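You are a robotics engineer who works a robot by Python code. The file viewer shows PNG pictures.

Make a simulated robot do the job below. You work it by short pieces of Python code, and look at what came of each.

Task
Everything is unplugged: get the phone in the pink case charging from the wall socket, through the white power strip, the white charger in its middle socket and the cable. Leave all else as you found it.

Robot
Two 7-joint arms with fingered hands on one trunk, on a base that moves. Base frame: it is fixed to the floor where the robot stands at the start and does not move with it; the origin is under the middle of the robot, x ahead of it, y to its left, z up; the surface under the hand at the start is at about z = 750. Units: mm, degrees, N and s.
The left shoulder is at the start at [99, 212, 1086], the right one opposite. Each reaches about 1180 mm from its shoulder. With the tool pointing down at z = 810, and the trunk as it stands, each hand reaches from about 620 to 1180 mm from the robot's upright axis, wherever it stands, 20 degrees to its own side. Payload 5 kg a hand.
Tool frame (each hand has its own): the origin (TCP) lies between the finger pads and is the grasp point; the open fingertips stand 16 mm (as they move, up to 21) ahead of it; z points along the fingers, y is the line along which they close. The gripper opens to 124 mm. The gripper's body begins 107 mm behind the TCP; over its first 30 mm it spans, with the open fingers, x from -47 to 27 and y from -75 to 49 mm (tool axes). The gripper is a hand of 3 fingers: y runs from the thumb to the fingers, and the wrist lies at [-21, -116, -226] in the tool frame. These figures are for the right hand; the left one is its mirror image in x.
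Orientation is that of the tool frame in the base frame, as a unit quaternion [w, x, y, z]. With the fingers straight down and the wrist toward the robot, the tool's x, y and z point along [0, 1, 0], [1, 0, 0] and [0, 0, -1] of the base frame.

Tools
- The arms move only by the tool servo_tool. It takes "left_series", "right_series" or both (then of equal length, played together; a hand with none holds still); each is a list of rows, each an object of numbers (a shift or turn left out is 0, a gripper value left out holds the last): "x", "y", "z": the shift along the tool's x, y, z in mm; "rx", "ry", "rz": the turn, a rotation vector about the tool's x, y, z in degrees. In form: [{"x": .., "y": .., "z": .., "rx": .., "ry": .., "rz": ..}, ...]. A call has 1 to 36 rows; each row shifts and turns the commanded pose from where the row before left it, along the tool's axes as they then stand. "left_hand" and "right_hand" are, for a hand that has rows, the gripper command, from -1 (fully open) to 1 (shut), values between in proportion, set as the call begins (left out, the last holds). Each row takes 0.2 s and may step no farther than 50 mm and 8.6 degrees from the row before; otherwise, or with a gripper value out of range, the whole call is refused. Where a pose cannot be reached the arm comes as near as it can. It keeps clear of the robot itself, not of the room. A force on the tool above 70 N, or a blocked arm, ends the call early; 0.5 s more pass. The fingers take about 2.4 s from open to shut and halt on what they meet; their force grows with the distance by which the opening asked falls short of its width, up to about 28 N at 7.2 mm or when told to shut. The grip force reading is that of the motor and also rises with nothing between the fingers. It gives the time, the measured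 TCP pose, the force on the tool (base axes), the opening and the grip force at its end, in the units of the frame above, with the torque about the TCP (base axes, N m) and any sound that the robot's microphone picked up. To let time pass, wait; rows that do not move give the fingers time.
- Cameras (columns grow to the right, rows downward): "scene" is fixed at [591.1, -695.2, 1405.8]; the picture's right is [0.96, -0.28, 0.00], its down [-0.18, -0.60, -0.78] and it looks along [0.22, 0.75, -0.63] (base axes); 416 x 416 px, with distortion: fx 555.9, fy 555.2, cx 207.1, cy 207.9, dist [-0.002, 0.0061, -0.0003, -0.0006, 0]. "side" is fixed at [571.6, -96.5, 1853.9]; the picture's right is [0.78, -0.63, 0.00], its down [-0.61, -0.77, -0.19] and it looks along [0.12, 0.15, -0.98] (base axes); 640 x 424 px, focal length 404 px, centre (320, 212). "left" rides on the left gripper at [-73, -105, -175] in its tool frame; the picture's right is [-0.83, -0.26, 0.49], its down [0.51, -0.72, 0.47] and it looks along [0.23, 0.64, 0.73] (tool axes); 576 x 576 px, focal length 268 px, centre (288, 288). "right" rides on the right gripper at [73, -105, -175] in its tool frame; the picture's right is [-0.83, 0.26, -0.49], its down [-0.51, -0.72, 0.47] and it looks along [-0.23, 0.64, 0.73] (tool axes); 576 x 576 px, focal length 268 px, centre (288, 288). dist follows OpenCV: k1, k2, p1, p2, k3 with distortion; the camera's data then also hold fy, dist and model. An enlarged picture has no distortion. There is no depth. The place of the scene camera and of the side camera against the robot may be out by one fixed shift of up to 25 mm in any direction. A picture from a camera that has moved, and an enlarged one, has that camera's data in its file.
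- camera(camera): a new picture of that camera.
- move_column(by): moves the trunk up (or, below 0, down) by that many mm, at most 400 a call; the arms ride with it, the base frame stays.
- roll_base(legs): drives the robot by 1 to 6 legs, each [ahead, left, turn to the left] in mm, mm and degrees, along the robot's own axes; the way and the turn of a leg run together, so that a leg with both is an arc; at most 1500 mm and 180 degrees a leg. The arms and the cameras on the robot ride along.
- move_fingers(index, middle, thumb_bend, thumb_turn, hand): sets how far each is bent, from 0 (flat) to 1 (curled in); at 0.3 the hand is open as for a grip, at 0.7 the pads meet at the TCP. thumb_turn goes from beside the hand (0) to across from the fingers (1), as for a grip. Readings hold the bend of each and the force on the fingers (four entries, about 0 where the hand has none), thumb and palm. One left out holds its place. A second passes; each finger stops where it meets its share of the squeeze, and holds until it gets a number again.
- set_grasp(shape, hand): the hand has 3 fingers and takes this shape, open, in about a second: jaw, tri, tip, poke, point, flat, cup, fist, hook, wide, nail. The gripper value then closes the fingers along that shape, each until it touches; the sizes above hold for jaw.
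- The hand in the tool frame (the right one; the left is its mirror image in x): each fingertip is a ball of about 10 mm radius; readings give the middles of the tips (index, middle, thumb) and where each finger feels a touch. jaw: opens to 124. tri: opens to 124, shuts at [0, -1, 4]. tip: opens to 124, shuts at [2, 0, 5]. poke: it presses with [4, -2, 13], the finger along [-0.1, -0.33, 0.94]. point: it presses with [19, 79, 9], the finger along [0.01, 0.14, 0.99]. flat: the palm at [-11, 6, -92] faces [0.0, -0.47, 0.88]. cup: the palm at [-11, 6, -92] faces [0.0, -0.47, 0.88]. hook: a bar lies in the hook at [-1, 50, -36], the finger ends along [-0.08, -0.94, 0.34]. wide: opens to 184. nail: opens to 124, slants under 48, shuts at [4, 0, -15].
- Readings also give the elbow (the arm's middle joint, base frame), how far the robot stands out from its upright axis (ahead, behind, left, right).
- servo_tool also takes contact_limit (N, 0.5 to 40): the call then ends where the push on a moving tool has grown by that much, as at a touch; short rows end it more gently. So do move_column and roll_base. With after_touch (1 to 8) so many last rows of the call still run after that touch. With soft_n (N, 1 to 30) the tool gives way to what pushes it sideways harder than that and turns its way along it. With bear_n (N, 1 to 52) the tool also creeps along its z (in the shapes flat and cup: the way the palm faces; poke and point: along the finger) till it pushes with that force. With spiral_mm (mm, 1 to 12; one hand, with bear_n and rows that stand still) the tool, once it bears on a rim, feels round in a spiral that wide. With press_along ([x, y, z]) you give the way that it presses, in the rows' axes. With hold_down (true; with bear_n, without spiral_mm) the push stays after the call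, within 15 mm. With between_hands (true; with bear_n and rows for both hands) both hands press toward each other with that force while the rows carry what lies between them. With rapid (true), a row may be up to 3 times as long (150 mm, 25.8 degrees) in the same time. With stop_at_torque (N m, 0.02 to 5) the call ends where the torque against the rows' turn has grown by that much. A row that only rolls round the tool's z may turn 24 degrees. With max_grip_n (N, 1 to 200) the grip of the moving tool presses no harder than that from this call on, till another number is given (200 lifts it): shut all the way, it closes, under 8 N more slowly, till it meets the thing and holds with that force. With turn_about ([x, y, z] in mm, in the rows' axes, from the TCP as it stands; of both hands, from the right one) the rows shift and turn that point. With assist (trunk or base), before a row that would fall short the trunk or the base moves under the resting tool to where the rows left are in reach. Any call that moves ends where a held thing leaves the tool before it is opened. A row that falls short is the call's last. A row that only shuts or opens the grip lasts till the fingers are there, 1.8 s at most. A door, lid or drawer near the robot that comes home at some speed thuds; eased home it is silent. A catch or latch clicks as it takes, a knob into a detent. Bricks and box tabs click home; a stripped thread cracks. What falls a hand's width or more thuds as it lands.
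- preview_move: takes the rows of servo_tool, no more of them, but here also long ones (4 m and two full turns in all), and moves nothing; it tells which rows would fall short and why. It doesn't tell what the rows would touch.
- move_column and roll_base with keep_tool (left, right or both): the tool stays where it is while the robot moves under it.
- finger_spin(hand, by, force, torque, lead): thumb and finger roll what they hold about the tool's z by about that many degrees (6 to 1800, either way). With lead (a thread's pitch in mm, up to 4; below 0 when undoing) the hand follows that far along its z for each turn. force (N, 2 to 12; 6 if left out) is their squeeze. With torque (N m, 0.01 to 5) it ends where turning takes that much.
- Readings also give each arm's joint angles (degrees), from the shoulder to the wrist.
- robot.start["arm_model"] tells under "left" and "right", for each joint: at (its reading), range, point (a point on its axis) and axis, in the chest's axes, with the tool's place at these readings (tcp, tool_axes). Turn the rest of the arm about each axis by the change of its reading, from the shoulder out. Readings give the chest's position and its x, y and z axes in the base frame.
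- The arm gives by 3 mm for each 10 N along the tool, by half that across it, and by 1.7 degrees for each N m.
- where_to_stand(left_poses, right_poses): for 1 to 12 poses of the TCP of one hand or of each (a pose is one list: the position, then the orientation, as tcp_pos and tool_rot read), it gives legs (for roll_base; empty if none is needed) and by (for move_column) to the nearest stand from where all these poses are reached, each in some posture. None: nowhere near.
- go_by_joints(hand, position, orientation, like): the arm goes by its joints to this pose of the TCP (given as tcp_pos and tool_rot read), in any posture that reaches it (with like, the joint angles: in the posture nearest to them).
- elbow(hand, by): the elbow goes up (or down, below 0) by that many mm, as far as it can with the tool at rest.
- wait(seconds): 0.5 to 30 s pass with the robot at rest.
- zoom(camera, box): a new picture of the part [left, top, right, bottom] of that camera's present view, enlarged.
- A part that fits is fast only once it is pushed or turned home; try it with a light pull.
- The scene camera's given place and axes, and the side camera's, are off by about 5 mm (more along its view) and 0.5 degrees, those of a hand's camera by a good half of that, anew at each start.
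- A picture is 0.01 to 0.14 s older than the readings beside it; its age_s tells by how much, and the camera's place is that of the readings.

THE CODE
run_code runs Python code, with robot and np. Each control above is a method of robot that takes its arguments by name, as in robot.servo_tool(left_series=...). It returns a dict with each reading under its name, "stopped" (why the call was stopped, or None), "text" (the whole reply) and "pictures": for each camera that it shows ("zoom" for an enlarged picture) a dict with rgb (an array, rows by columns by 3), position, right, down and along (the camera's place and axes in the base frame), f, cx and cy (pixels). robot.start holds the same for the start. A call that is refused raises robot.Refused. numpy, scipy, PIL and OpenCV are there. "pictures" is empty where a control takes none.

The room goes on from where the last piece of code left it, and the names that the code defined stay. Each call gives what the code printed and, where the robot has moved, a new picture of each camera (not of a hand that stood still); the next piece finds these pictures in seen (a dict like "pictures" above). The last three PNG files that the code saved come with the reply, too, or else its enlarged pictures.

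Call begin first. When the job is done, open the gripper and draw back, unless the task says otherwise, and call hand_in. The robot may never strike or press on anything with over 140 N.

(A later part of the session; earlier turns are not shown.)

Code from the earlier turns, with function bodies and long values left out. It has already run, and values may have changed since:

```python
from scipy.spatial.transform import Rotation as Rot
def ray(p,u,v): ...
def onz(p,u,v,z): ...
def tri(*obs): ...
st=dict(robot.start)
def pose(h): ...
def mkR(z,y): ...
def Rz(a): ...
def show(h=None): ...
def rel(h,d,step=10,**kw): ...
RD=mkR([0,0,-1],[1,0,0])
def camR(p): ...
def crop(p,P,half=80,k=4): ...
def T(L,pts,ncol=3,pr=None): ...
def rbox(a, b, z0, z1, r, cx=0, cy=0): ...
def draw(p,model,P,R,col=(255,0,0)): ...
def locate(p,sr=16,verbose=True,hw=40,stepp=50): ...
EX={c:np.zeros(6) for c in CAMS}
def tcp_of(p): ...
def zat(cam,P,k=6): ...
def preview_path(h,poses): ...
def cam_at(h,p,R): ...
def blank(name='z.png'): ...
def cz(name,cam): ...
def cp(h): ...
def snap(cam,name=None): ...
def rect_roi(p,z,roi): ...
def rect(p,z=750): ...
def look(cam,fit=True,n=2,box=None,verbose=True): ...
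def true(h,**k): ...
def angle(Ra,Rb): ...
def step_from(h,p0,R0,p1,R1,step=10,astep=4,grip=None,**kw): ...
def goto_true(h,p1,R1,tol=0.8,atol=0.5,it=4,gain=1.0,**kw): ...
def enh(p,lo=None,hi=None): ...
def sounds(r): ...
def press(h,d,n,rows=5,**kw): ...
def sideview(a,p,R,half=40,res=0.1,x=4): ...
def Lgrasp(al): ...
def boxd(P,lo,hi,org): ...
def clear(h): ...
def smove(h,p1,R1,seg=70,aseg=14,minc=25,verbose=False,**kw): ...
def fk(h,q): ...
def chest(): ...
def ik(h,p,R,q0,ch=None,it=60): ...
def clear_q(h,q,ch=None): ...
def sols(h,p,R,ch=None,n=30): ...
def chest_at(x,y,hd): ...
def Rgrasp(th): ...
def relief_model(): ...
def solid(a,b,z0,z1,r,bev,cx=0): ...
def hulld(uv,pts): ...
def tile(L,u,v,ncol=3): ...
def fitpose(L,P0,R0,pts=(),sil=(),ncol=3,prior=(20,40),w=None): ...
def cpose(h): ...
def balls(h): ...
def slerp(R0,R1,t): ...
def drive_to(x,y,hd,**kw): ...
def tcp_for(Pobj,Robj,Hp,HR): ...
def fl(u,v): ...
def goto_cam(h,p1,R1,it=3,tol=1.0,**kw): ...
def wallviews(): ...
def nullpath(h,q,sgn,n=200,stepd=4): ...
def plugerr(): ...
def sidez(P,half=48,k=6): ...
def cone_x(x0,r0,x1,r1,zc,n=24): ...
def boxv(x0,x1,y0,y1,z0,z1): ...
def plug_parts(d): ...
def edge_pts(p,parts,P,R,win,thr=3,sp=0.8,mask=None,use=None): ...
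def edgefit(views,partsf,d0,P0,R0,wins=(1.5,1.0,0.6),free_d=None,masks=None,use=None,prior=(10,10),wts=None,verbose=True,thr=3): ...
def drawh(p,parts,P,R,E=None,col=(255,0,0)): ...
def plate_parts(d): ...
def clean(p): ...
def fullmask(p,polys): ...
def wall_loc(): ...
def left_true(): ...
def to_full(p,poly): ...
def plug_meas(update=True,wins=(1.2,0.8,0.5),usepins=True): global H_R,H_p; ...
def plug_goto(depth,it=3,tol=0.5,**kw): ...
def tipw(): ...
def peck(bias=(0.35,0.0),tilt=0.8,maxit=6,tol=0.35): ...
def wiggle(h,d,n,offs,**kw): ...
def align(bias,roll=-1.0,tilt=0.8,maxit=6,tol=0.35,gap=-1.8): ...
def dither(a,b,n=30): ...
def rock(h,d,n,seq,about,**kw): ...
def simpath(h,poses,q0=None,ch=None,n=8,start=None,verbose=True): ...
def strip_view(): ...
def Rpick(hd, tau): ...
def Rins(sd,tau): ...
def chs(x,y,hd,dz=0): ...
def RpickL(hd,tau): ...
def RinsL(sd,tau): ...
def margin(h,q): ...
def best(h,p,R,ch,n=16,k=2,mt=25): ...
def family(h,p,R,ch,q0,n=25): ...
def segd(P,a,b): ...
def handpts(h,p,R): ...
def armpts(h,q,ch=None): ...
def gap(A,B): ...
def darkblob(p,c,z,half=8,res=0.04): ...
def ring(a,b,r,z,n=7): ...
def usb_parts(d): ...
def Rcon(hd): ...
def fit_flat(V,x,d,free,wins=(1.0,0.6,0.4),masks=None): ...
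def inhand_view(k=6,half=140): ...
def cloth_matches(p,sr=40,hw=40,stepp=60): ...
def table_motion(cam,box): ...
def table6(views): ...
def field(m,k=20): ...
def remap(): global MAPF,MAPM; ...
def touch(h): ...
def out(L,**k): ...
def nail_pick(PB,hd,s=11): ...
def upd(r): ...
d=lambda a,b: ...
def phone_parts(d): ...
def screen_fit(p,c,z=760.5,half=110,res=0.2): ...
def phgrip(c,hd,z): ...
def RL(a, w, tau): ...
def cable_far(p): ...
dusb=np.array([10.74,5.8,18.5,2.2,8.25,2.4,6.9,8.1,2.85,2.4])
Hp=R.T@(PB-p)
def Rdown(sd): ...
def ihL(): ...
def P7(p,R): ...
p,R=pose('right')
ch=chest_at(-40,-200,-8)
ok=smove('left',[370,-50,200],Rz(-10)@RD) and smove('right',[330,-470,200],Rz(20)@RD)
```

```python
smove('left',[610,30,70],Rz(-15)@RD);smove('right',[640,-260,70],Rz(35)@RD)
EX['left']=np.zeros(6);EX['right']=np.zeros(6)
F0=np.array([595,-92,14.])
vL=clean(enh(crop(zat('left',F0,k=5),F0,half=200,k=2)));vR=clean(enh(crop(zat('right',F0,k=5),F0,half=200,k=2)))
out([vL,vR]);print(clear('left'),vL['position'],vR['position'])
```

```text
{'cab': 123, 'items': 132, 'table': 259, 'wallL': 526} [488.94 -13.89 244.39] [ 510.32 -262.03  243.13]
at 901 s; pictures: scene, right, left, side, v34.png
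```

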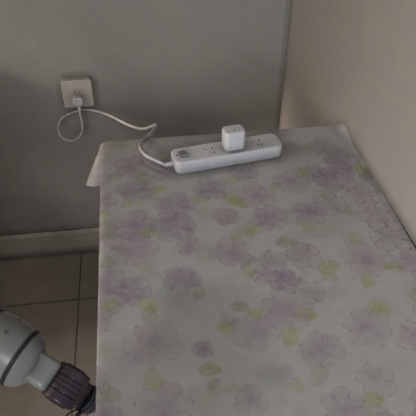

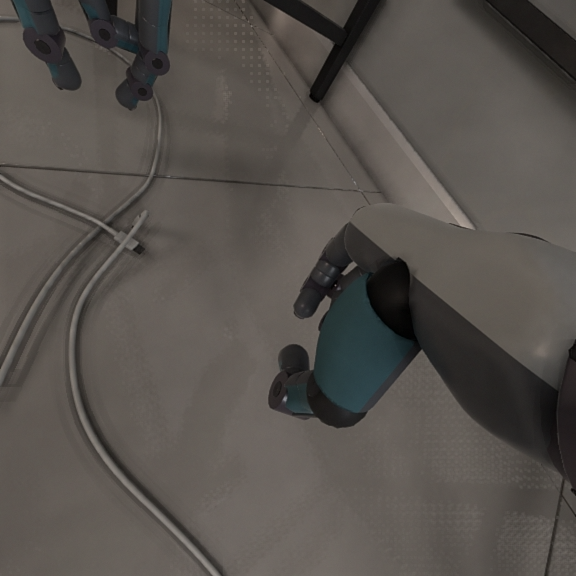

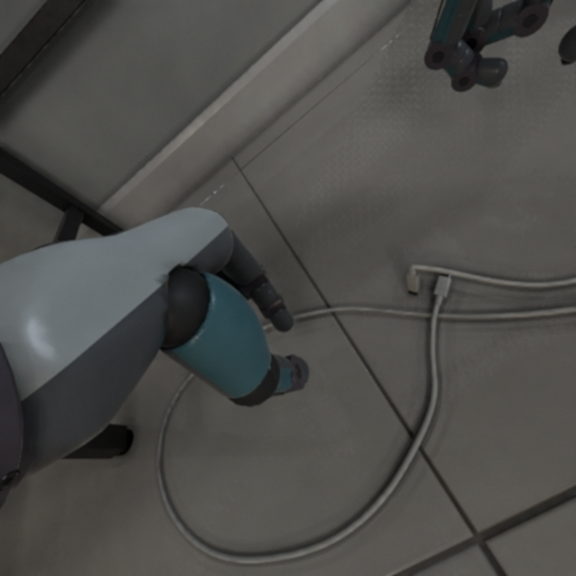

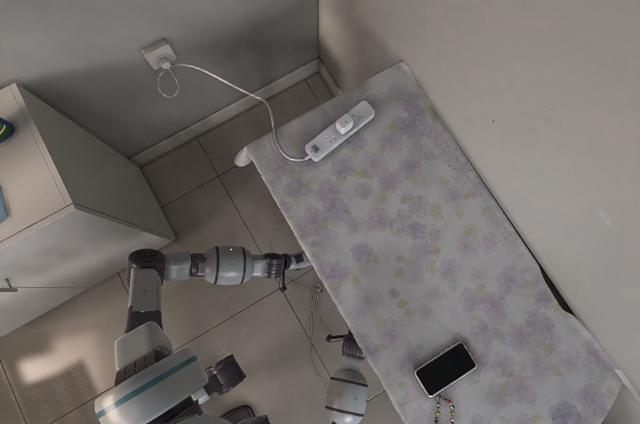

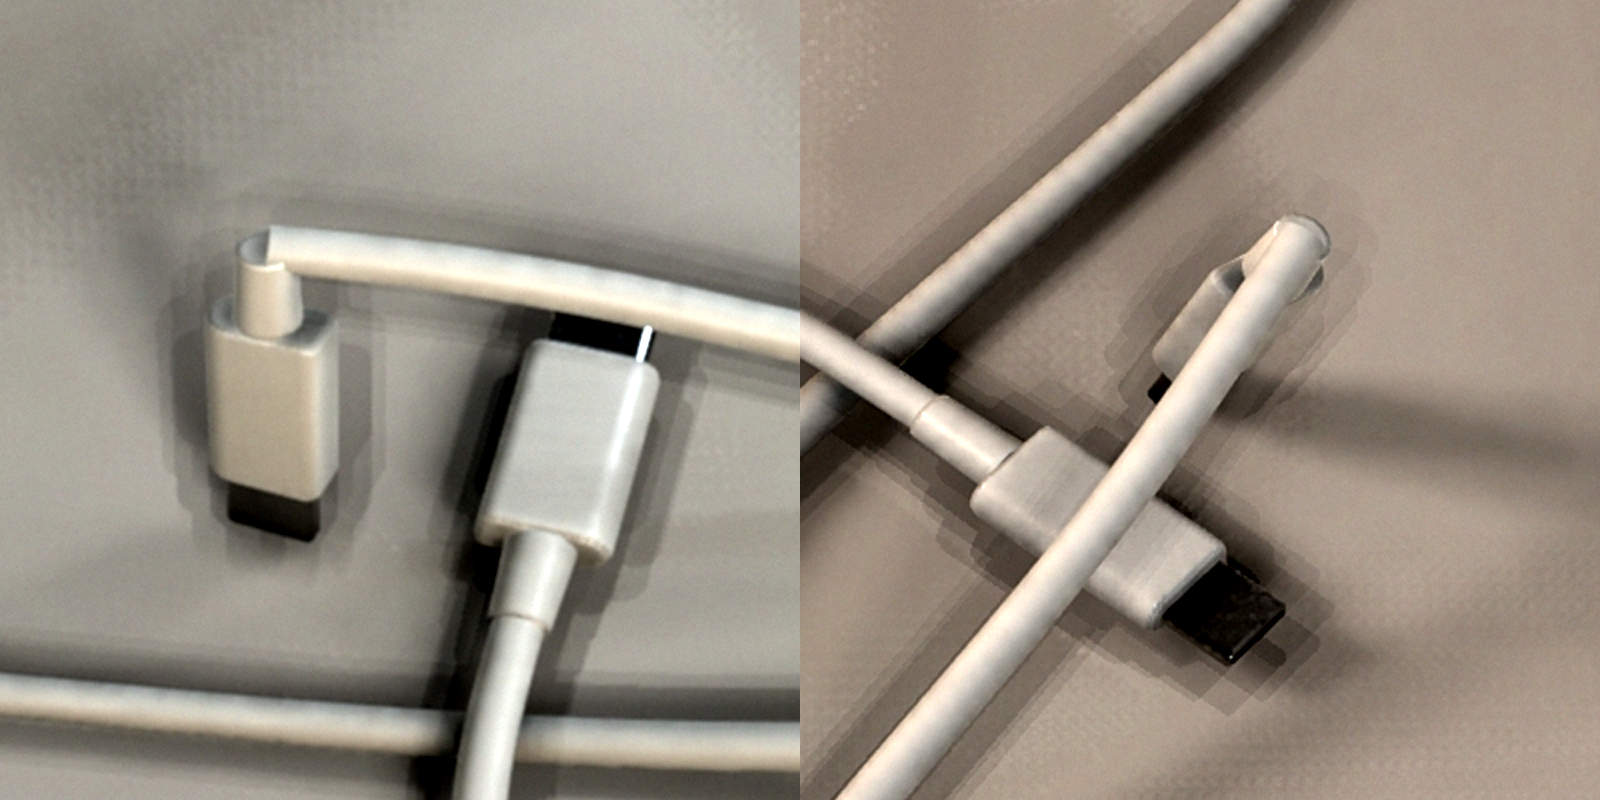

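```python
top=tri((vL,266,250),(vR,1300-800,240));print(top)
tipL=ray(vL,273,532);o,d=tipL;tip=o+d*(0.5-o[2])/d[2];print(tip,np.linalg.norm(tip-top[0]))
a_=tip-top[0];a_/=np.linalg.norm(a_)
wa=onz(vL,312,542,0.5)-onz(vL,230,520,0.5);print(wa)
R0=mkR(a_,np.cross(a_,wa));P0=tip-6.9*a_
mL=[[(268,215),(800,300),(800,370),(268,285)]];mR=[[(455,215),(530,260),(330,560),(270,520)]]
PA,RA,_,E=edgefit([vL,vR],usb_parts,dusb,P0,R0,wins=(1.2,0.8,0.5),prior=(3,10),masks=[mL,mR]);print(PA,RA)
Pf=tri((vL,600,345),(vR,1192-800,590));Pr=tri((vL,517,620),(vR,928-800,418));print(Pf,Pr)
out([drawh(v,usb_parts(dusb),PA,RA,e) for v,e in zip([vL,vR],E)])
```

```text
(array([603.79, -89.81,  32.78]), array([0.65, 0.65]))
[599.96 -79.64   0.5 ] 34.058219037803596
[-6.9  -2.96  0.  ]
edgefit n [75, 36] med 0.073 dP [-0.08 -0.2   1.51] dR [-0.43  0.01 -0.29]
[600.66 -81.9    8.55] [[-0.92 -0.37 -0.11]
 [-0.39  0.88  0.29]
 [-0.01  0.31 -0.95]]
(array([ 588.72, -108.05,    8.05]), array([0.77, 0.77])) (array([575.61, -84.27,   7.48]), array([0.87, 0.87]))
at 901 s; pictures: v35.png
```

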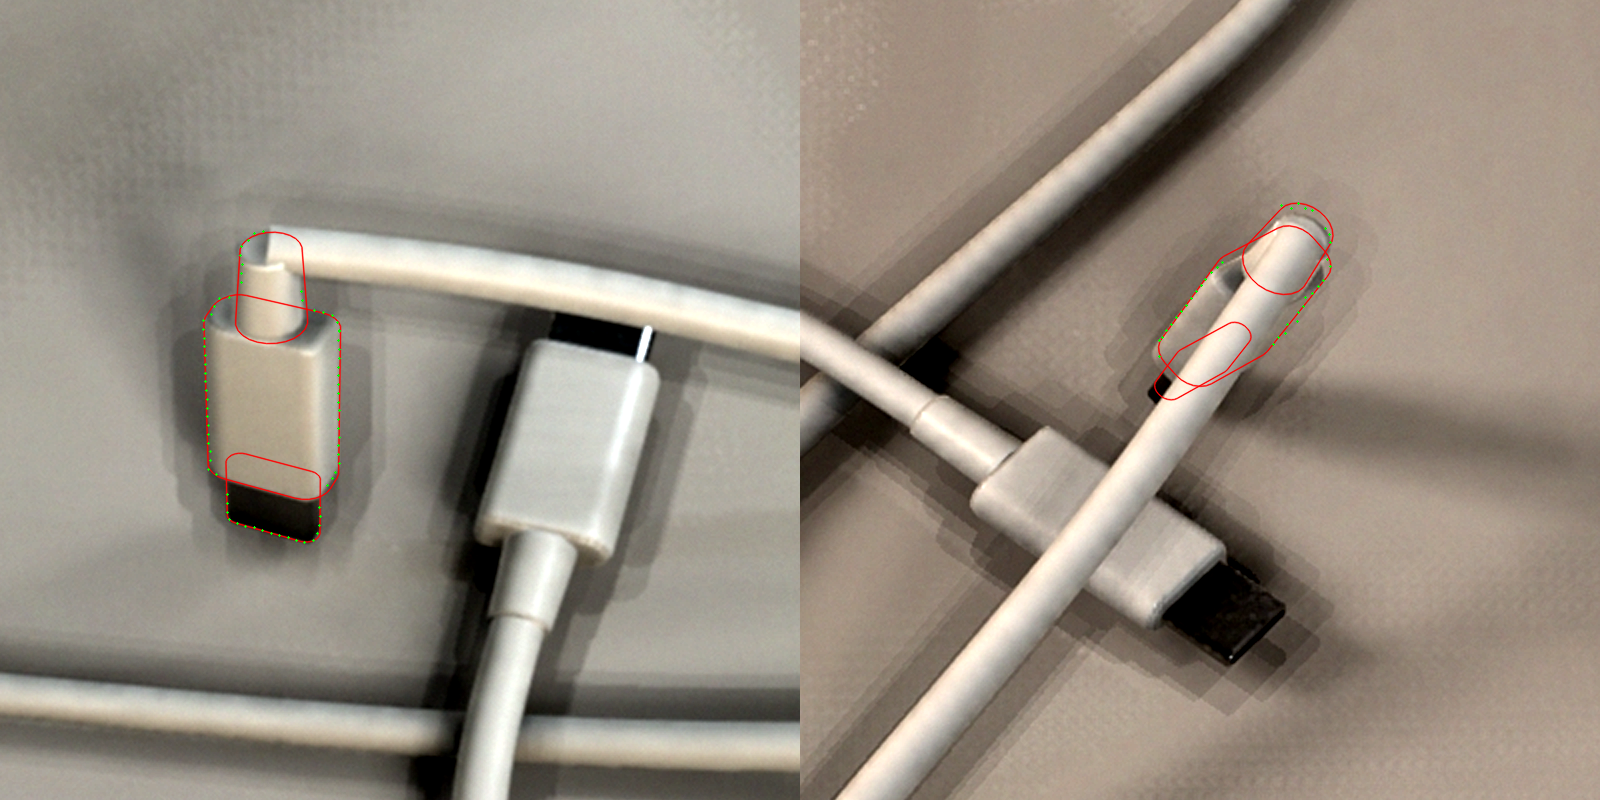

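```python
upd(robot.servo_tool(left_series=[{}]*2,left_hand=0.64,max_grip_n=200));print(st['left_width'],st['left_fingertips'])
UL=np.array([-2.5,27,1.0]);QL=Rot.align_vectors([[0,1,0]],[UL/np.linalg.norm(UL)])[0].as_matrix();ML=np.array([-1.2,-0.3,4.4])
Rg=RL(RA[:,2],-RA[:,1],72)@QL;G=PA-14*RA[:,2];pg=G-Rg@ML;print(Rg,G)
simpath('left',[(pg-45*RA[:,2],Rg),(pg,Rg)])
smove('left',pg-45*RA[:,2],Rg)
p,R=pose('left');step_from('left',p,R,pg-30*RA[:,2],Rg,step=5)
EX['left']=np.zeros(6)
vL=clean(enh(crop(zat('left',G,k=5),G,half=200,k=2)));vR=clean(enh(crop(zat('right',G,k=5),G,half=200,k=2)))
out([drawh(v,usb_parts(dusb),PA,RA) for v in [vL,vR]])
```

```text
20.1 [[-3.4, 11.0, 3.1], [12.8, -3.2, -61.2], [-1.8, -11.9, 1.4]]
[[ 0.87  0.45  0.19]
 [ 0.36 -0.86  0.37]
 [ 0.33 -0.25 -0.91]] [602.21 -85.99  21.85]
[ 608. -101.   69.] [ 64.  42. -62.  97.  16. -47.  -2.] {'cab': 119, 'items': 133, 'table': 204, 'wallL': 523} [305. 261. 488.]
[603. -87.  26.] [ 62.  41. -62.  92.  15. -42.  -2.] {'cab': 180, 'items': 220, 'table': 208, 'wallL': 555} [297. 253. 478.]
at 908 s; pictures: scene, left, side, v36.png
```

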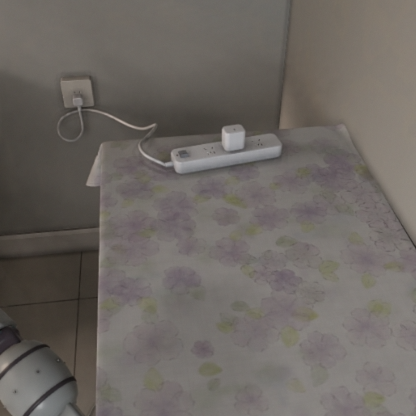

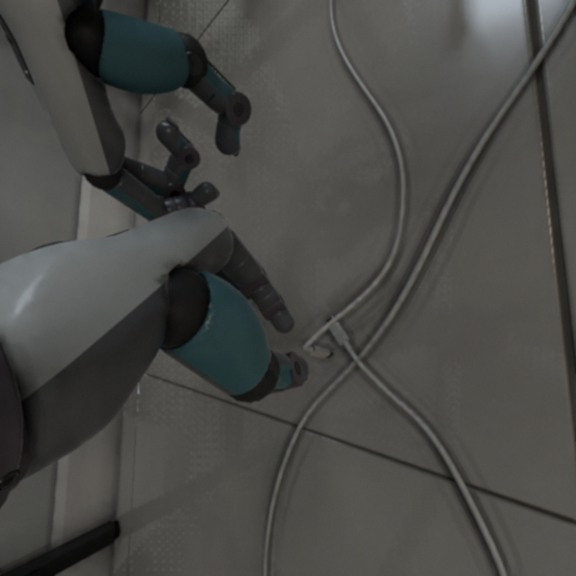

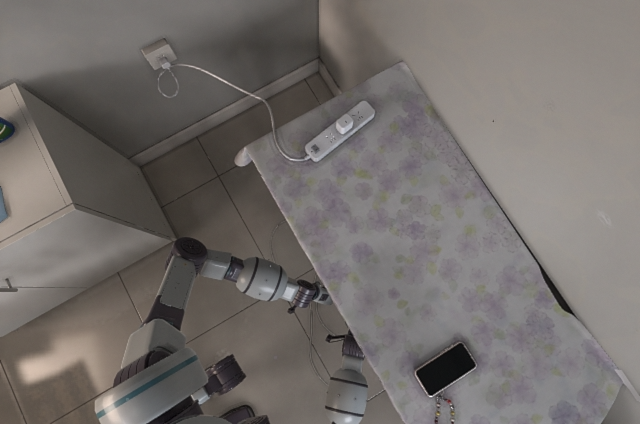

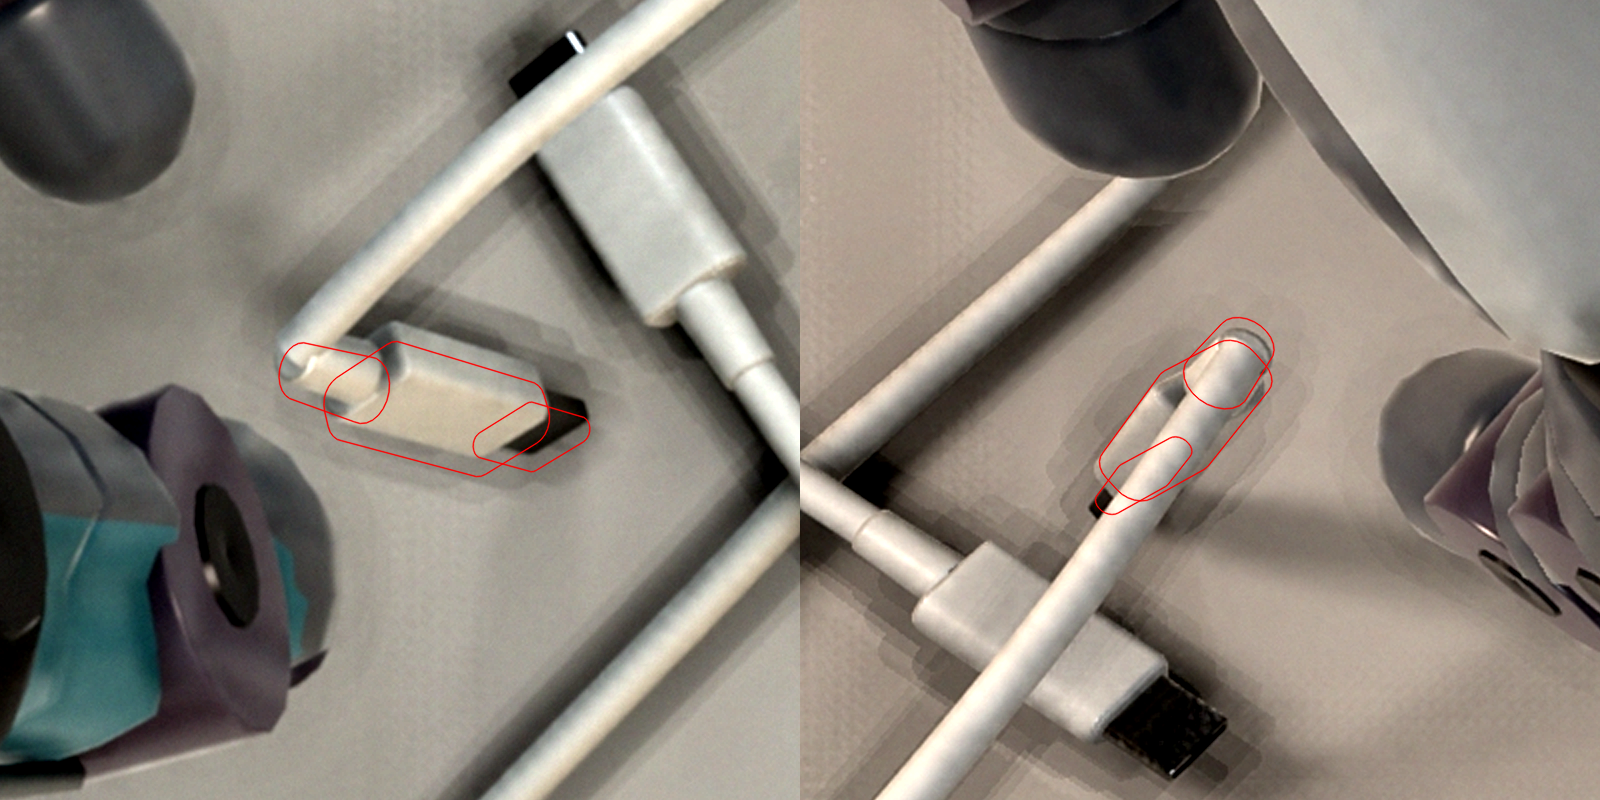

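```python
rel('left',30*RA[:,2]+[0,-0.7,0],step=3,contact_limit=1.5);show('left');print(st['left_fingertips'])
p,R=pose('left');print((p+np.array(st['left_fingertips'])@R.T-G)@RA)
vL=clean(enh(crop(zat('left',G,k=4),G,half=200,k=2)));vR=clean(enh(crop(zat('right',G,k=4),G,half=200,k=2)))
out([vL,vR])
```

```text
left p [600.8 -89.2  26.8] z [ 0.19  0.37 -0.91] y [ 0.45 -0.86 -0.25] F [0.3, -0.1, 0.4] M [0.02, -0.01, -0.02] w 19.5 g 0.0 
   j [62.4, 41.0, -62.3, 92.1, 14.4, -42.1, -1.4] el [298.7, 253.0, 477.0] ff [0.0, 0.1, 0.0, 0.0, 0.1, 0.1]
[[-2.2, 21.0, 4.9], [12.5, -3.9, -56.2], [0.0, -22.1, 3.8]]
[[  1.42 -22.01  -1.44]
 [  8.23   6.23 -62.48]
 [  3.04  21.12  -0.52]]
at 911 s; pictures: scene, left, side, v37.png
```

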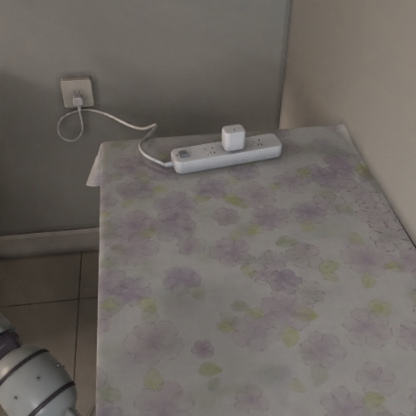

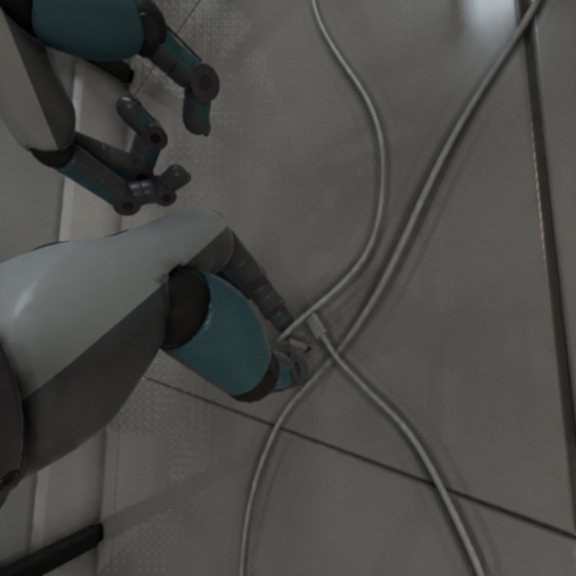

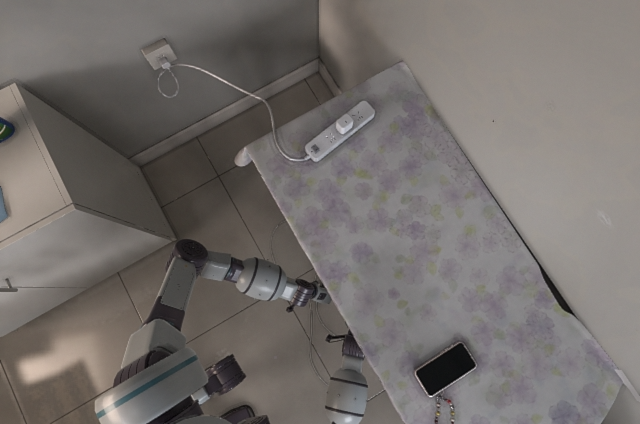

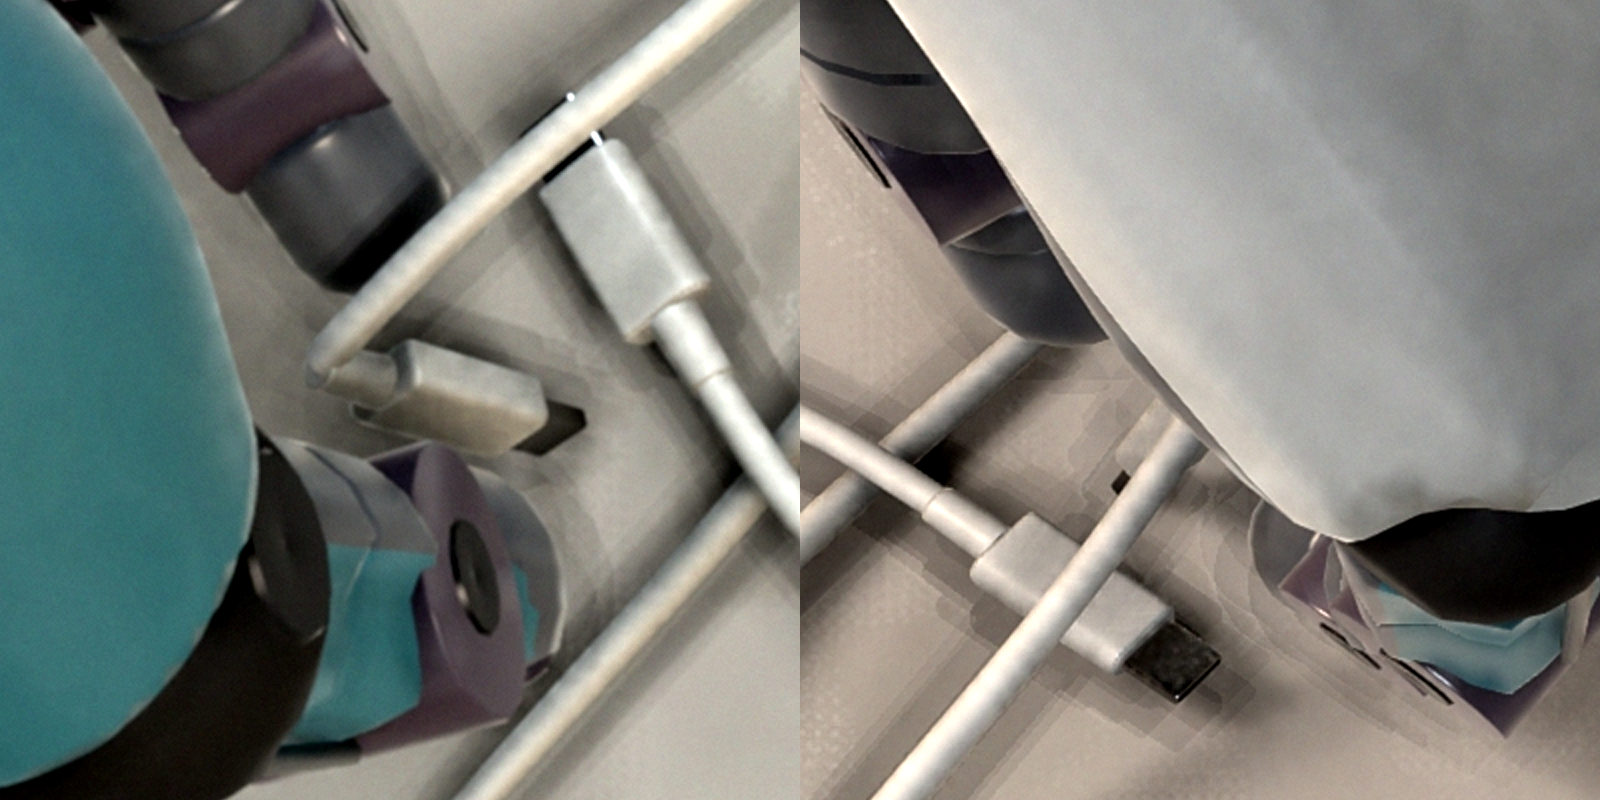

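```python
o,d=ray(vL,566,438);tip=o+d*((PA+6.9*RA[:,2])[2]-o[2])/d[2];print(tip,PA+6.9*RA[:,2])
P2,R2,_,E=edgefit([vL],usb_parts,dusb,tip-6.9*RA[:,2],RA,wins=(1.0,0.6),prior=(0.7,2),masks=[[[(250,440),(480,440),(560,560),(250,600)],[(300,340),(700,0),(780,0),(340,380)]]])
G2=P2-14*R2[:,2];mid=(p+R@ML-G2)@R2;print(mid)
rel('left',-R2@(mid*[1,0.5,1]),step=1)
r=upd(robot.servo_tool(left_series=[{}]*10,left_hand=0.97,max_grip_n=6));show('left');print(touch('left'),st['left_fingertips'])
v1=clean(enh(crop(zat('left',G,k=5),G,half=150,k=2)))
out([drawh(vL,usb_parts(dusb),P2,R2,E[0]),v1])
```

```text
[597.19 -80.17   2.  ] [599.89 -79.88   2.  ]
edgefit n [60] med 0.055 dP [ 0.67 -0.59  0.  ] dR [ 0.02 -0.45 -0.  ]
[-0.02 -0.74 -0.88]
left p [599.  -88.2  26.5] z [ 0.19  0.37 -0.91] y [ 0.45 -0.86 -0.25] F [-1.0, -0.5, 1.4] M [-0.01, 0.01, 0.01] w 0.0 g 6.4 
   j [62.2, 41.0, -62.3, 92.2, 14.3, -42.1, -1.3] el [298.7, 253.8, 476.4] ff [9.4, 0.0, 0.1, 0.0, 10.6, 0.0]
['left_touch: [[-0.8, 3.0, 6.4], -, [0.1, -3.2, 5.9]]'] [[-3.3, 9.4, 6.2], [12.9, -4.2, -70.4], [1.0, -10.3, 4.3]]
at 914 s; pictures: scene, left, side, v38.png
```

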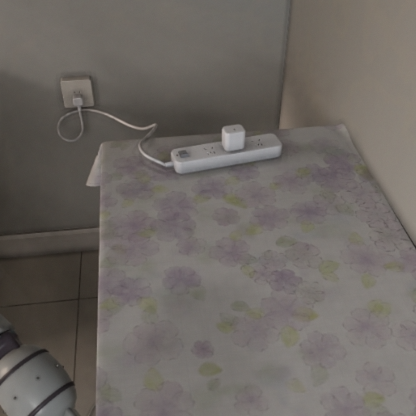

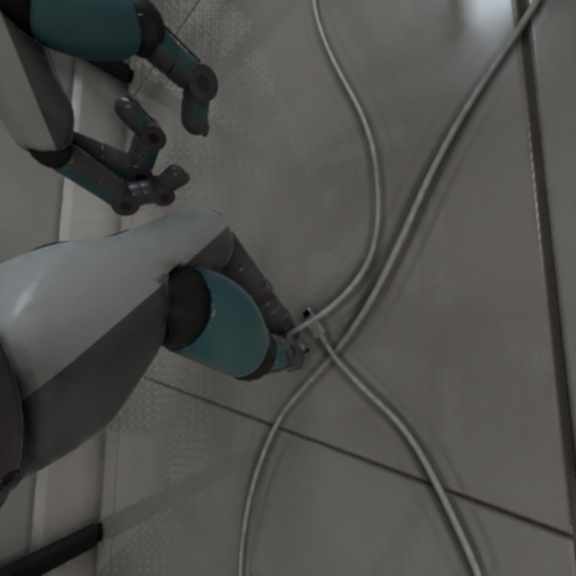

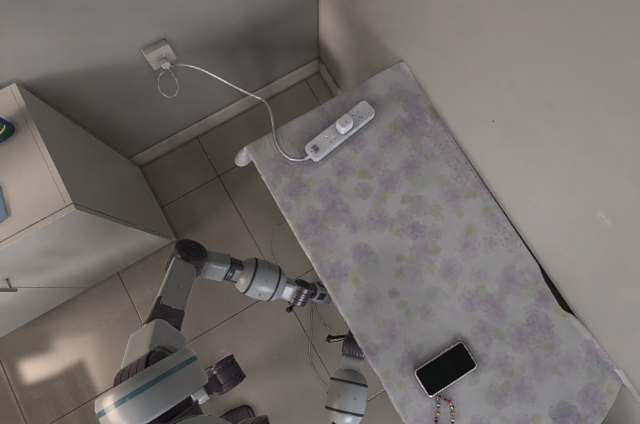

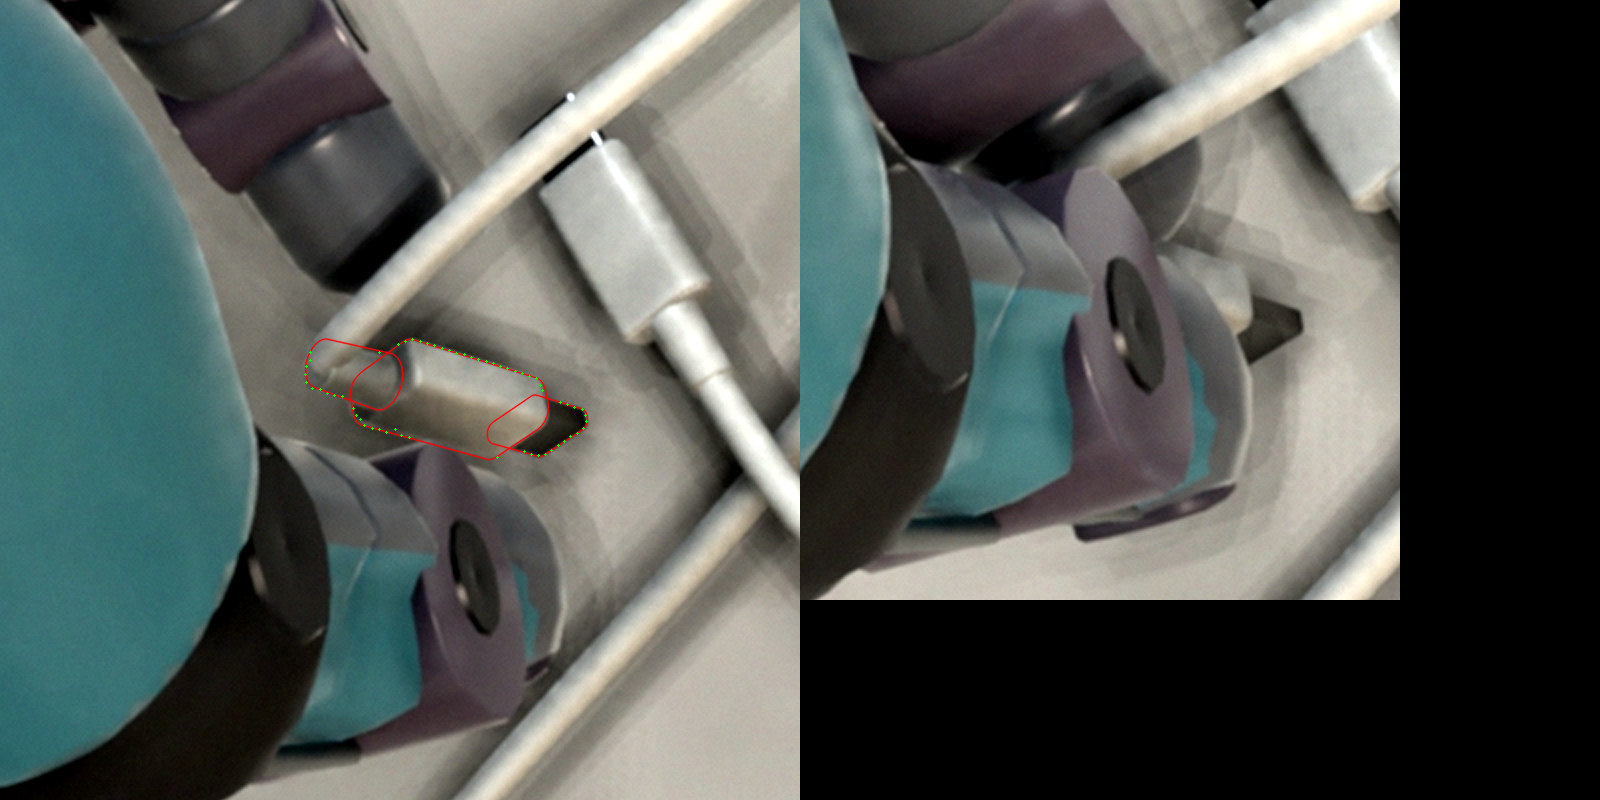

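```python
import inspect
show()
EX['left']=np.zeros(6);EX['right']=np.zeros(6)
p,R=pose('left')
c=np.array([600,-87,22.])
vl=zat('left',c,k=6);vr=zat('right',c,k=6)
out([enh(vl),enh(vr),enh(snap('left')),enh(snap('right'))],ncol=2)
print(P2,R2,Hp,st['left_fingertips'],st['robot x, y, heading'])
```

```text
left p [599.  -88.2  26.5] z [ 0.19  0.37 -0.91] y [ 0.45 -0.86 -0.25] F [-1.0, -0.5, 1.4] M [-0.01, 0.01, 0.01] w 0.0 g 6.4 
   j [62.2, 41.0, -62.3, 92.2, 14.3, -42.1, -1.3] el [298.7, 253.8, 476.4] ff [9.4, 0.0, 0.1, 0.0, 10.6, 0.0]
right p [ 640.7 -260.3   69.5] z [ 0.  0. -1.] y [0.82 0.57 0.  ] F [-0.3, 0.0, 0.0] M [0.0, 0.0, 0.0] w 27.4 g 0.1 
   j [64.6, 21.3, -54.8, 84.6, 22.6, -41.7, 7.0] el [218.6, -604.6, 413.0] ff [0.1, 0.1, 0.1, 0.0, 0.0, 0.0]
[598.63 -82.77   8.56] [[-0.92 -0.37 -0.1 ]
 [-0.39  0.87  0.29]
 [-0.02  0.31 -0.95]] [-10.33  -0.27  12.28] [[-3.3, 9.4, 6.2], [12.9, -4.2, -70.4], [1.0, -10.3, 4.3]] [-51.0, -204.5, -7.9]
at 914 s; pictures: v39.png
```

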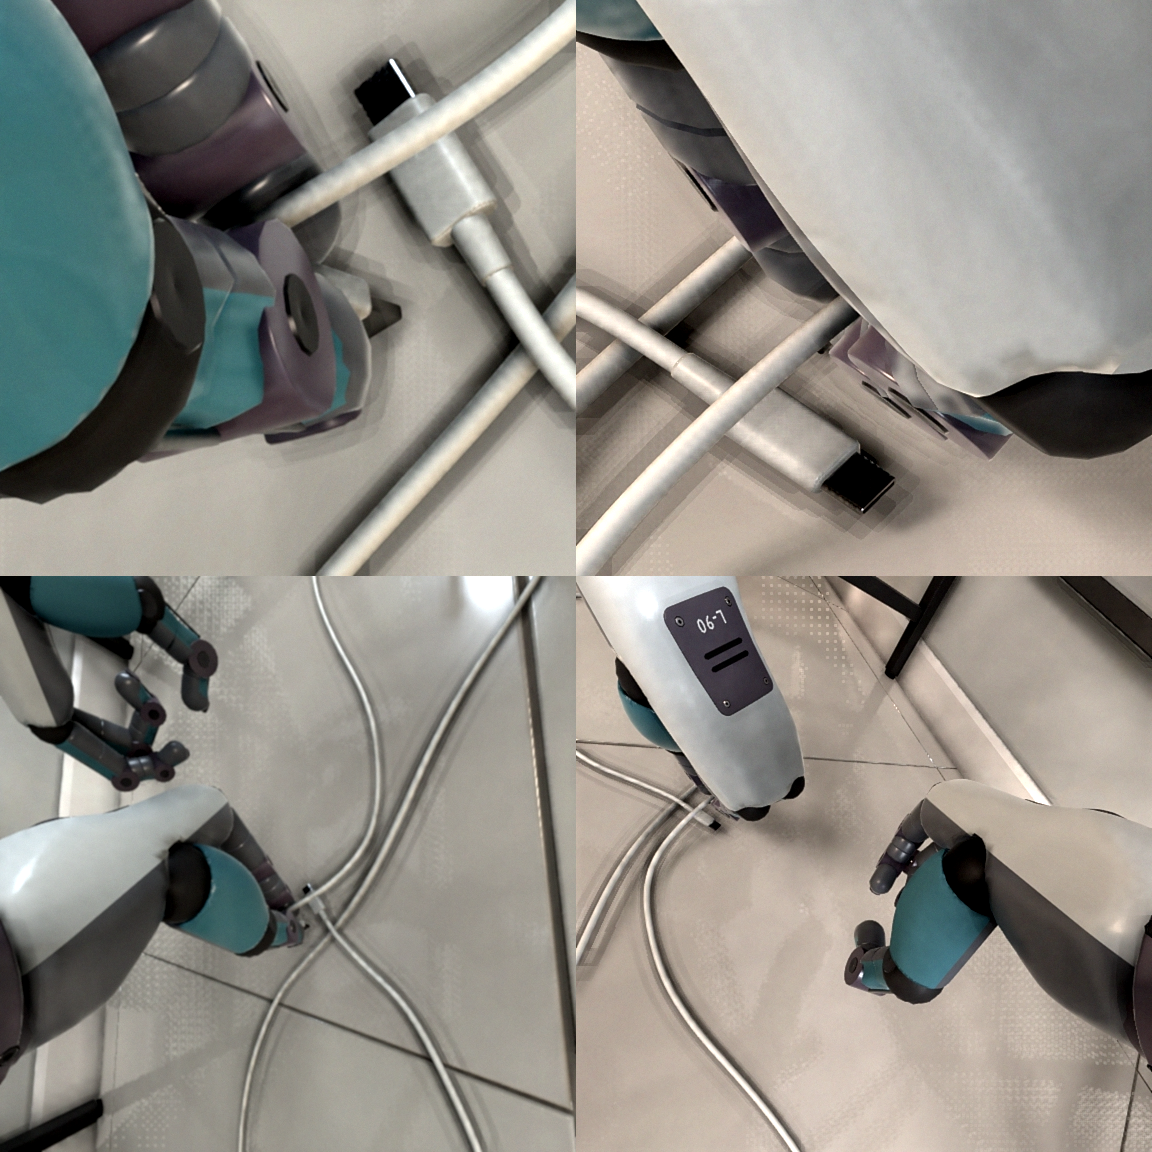

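```python
p,R=pose('left')
Hp=R.T@(P2-p);HR=R.T@R2;print(Hp,HR)
L=[ihL()]
rel('left',[0,0,6],step=2);L.append(ihL());print(touch('left'),st['left_finger forces'])
rel('left',[0,0,10],step=2);L.append(ihL());print(touch('left'),st['left_finger forces'])
rel('left',[0,0,20],step=4);L.append(ihL());print(touch('left'),st['left_finger forces'])
out(L,ncol=4);show('left')
```

```text
[-4.26 -0.31 18.26] [[-0.95  0.09 -0.3 ]
 [-0.08 -1.   -0.06]
 [-0.3  -0.03  0.95]]
['left_touch: [[-0.5, 2.9, 5.8], -, [0.1, -3.6, 6.1]]'] [9.2, 0.1, 0.0, 0.0, 10.0, 0.0]
['left_touch: [[-0.4, 2.7, 6.0], -, [0.0, -2.9, 5.6]]'] [9.2, 0.1, 0.0, 0.0, 10.2, 0.0]
['left_touch: [[-0.6, 3.2, 6.6], -, [-0.1, -3.0, 6.5]]'] [9.1, 0.1, 0.1, 0.0, 10.1, 0.0]
left p [600.3 -88.5  59.4] z [ 0.19  0.37 -0.91] y [ 0.45 -0.86 -0.25] F [0.1, -0.6, 0.3] M [0.01, -0.02, -0.01] w 0.0 g 6.2 
   j [62.5, 43.2, -61.5, 97.3, 15.6, -45.5, -1.3] el [296.3, 270.2, 489.3] ff [9.1, 0.1, 0.1, 0.0, 10.1, 0.0]
at 919 s; pictures: scene, left, side, v40.png
```

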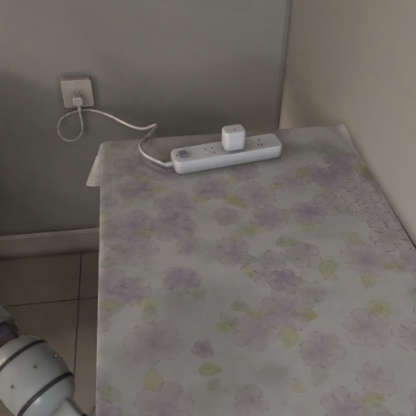

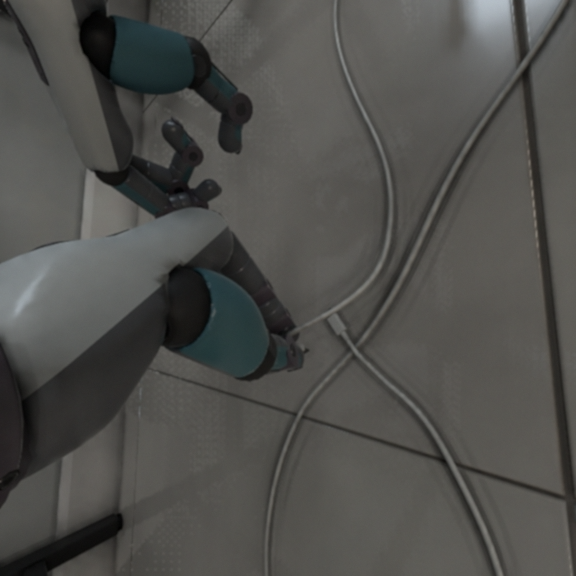

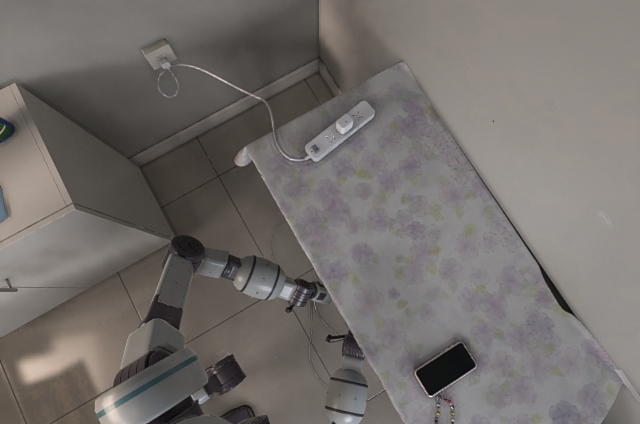

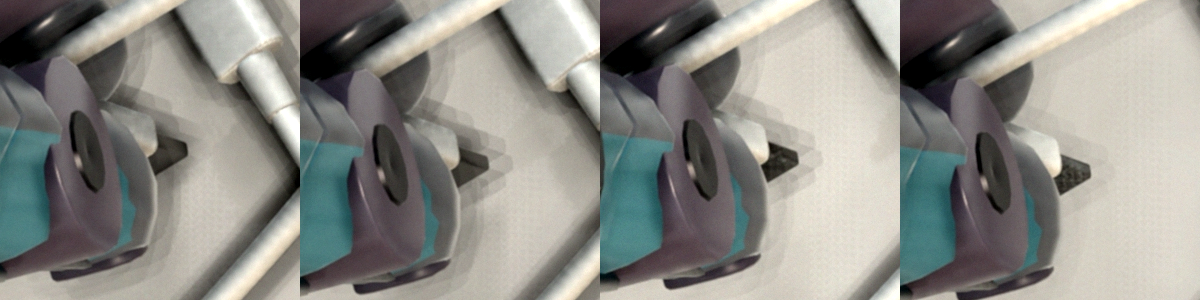

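```python
L=[ihL()]
rel('left',[-10,0,40],step=6);L.append(ihL());print(touch('left'),st['left_finger forces'])
rel('left',[-20,0,50],step=8);L.append(ihL());print(touch('left'),st['left_finger forces'])
p,R=pose('left')
vr=zat('right',p+R@Hp,k=6)
out(L,ncol=4);show('left')
out([enh(vr),enh(snap('right'))],ncol=2)
```

```text
MISS left 3.8 0.2
['left_touch: [[-0.5, 2.9, 5.9], -, [0.3, -3.5, 6.4]]'] [9.1, 0.0, 0.1, 0.0, 10.0, 0.0]
['left_touch: [[-1.7, 3.3, 6.1], -, [0.2, -3.4, 5.6]]'] [9.4, 0.0, 0.0, 0.0, 10.0, 0.0]
left p [570.7 -88.7 151.4] z [ 0.19  0.37 -0.91] y [ 0.45 -0.86 -0.25] F [0.1, 0.2, -0.3] M [0.01, 0.02, 0.01] w 0.0 g 6.3 
   j [61.8, 49.3, -59.9, 112.2, 16.4, -54.6, 1.5] el [289.7, 309.3, 521.7] ff [9.4, 0.0, 0.0, 0.0, 10.0, 0.0]
at 922 s; pictures: scene, left, side, v41.png, v42.png
```

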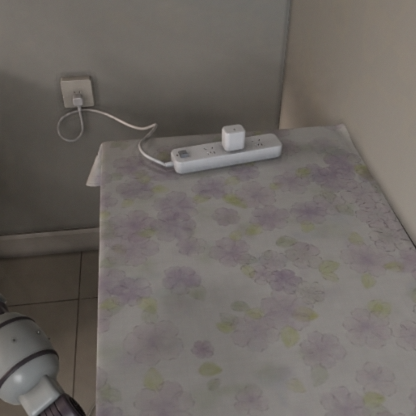

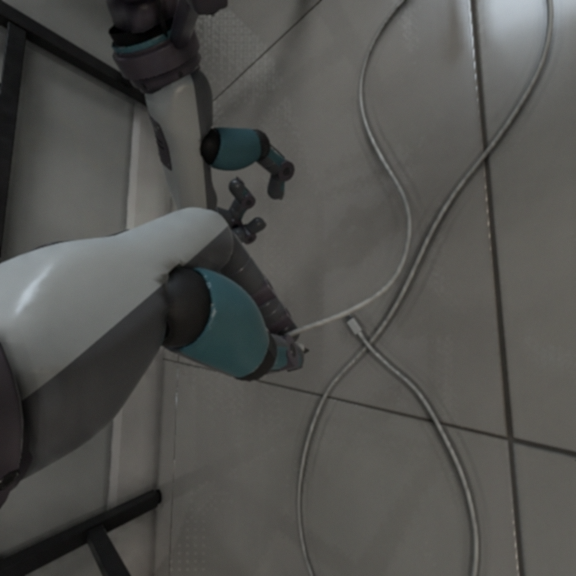

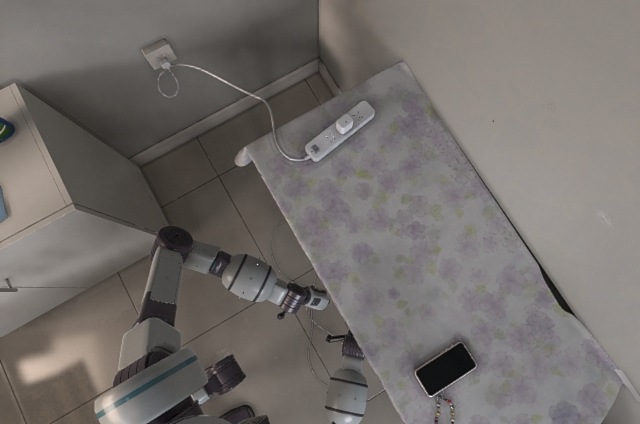

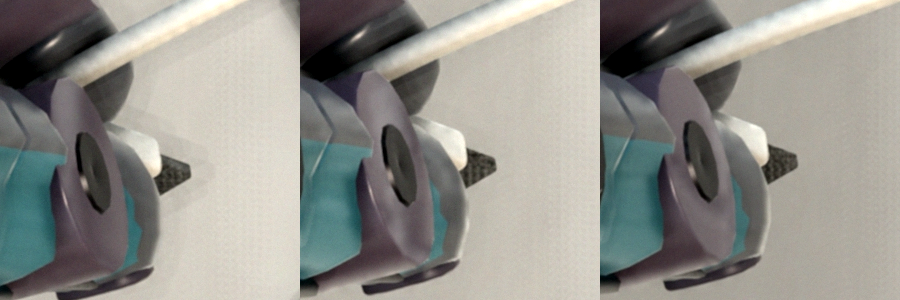

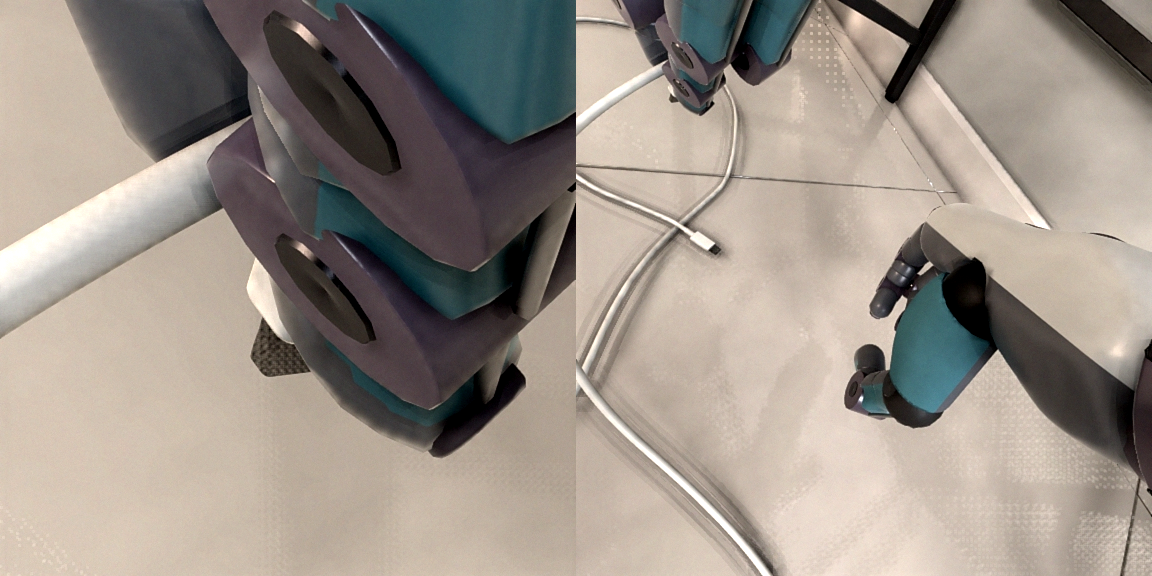

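```python
print([ (k,st[k]) for k in st if 'stands out' in k or 'upright' in k or 'reach' in k][:4])
print([l for l in st['text'].split('\n')][:30])
p,R=pose('right')
simpath('right',[(p+[-40,-60,120],R)])
```

```text
[('stands out', [751.0, 300.0, 646.0, 454.0]), ('left hand out of reach, approached as far as the arm can', 'row 1 (row 1: joint 1 at its end (1 is at the shoulder); short by 5.0 mm and 0.0 degrees)'), ('right hand out of reach, approached as far as the arm can', 'row 3 (row 3: joint 4 at its end (1 is at the shoulder); short by 10.0 mm and 1.0 degrees)')]
['clock: 922.2', 'left_tcp_pos: [570.7, -88.7, 151.4]', 'left_tool_rot: [-0.162, 0.954, 0.211, 0.138]', 'left_ft_force: [0.1, 0.2, -0.3]', 'left_moment: [0.01, 0.02, 0.01]', 'left_width: 0.0', 'left_gripper_force: 6.3', 'left_shape: tip', 'left_bend: [0.65, 1.0, 0.7, 1.0]', 'left_finger forces: [9.4, 0.0, 0.0, 0.0, 10.0, 0.0]', 'left_fingertips: [[-3.3, 9.4, 6.2], [12.9, -4.2, -70.4], [1.0, -10.3, 4.3]]', 'left_touch: [[-1.7, 3.3, 6.1], -, [0.2, -3.4, 5.6]]', 'left_joint angles: [61.8, 49.3, -59.9, 112.2, 16.4, -54.6, 1.5]', 'left_elbow: [289.7, 309.3, 521.7]', 'right_tcp_pos: [640.7, -260.3, 69.5]', 'right_tool_rot: [0.0, 0.463, 0.886, 0.002]', 'right_ft_force: [0.0, 0.2, 0.4]', 'right_moment: [-0.01, -0.01, 0.0]', 'right_width: 27.4', 'right_gripper_force: 0.0', 'right_shape: nail', 'right_bend: [0.71, 0.93, 0.5, 1.0]', 'right_finger forces: [0.1, 0.0, 0.0, 0.0, 0.0, 0.1]', 'right_fingertips: [[4.2, 24.0, -14.0], [-13.1, -4.2, -57.3], [3.1, -25.3, -16.8]]', 'right_joint angles: [64.6, 21.3, -54.8, 84.5, 22.7, -41.5, 6.9]', 'right_elbow: [217.0, -604.7, 414.0]', "left joints allow a turn about the tool's z of: [160.0, -120.0]", 'trunk travel left (down, up): [-44.0, 520.0]', 'robot x, y, heading: [-51.0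, -204.5, -7.9]', 'stands out: [751.0, 300.0, 646.0, 454.0]']
[ 601. -320.  190.] [ 63.  33. -51. 106.  26. -53.  10.] {'cab': 786, 'items': 823, 'table': 137, 'wallL': 1092} [ 182. -692.  449.]
at 922 s; pictures: none, as the robot has not moved
```

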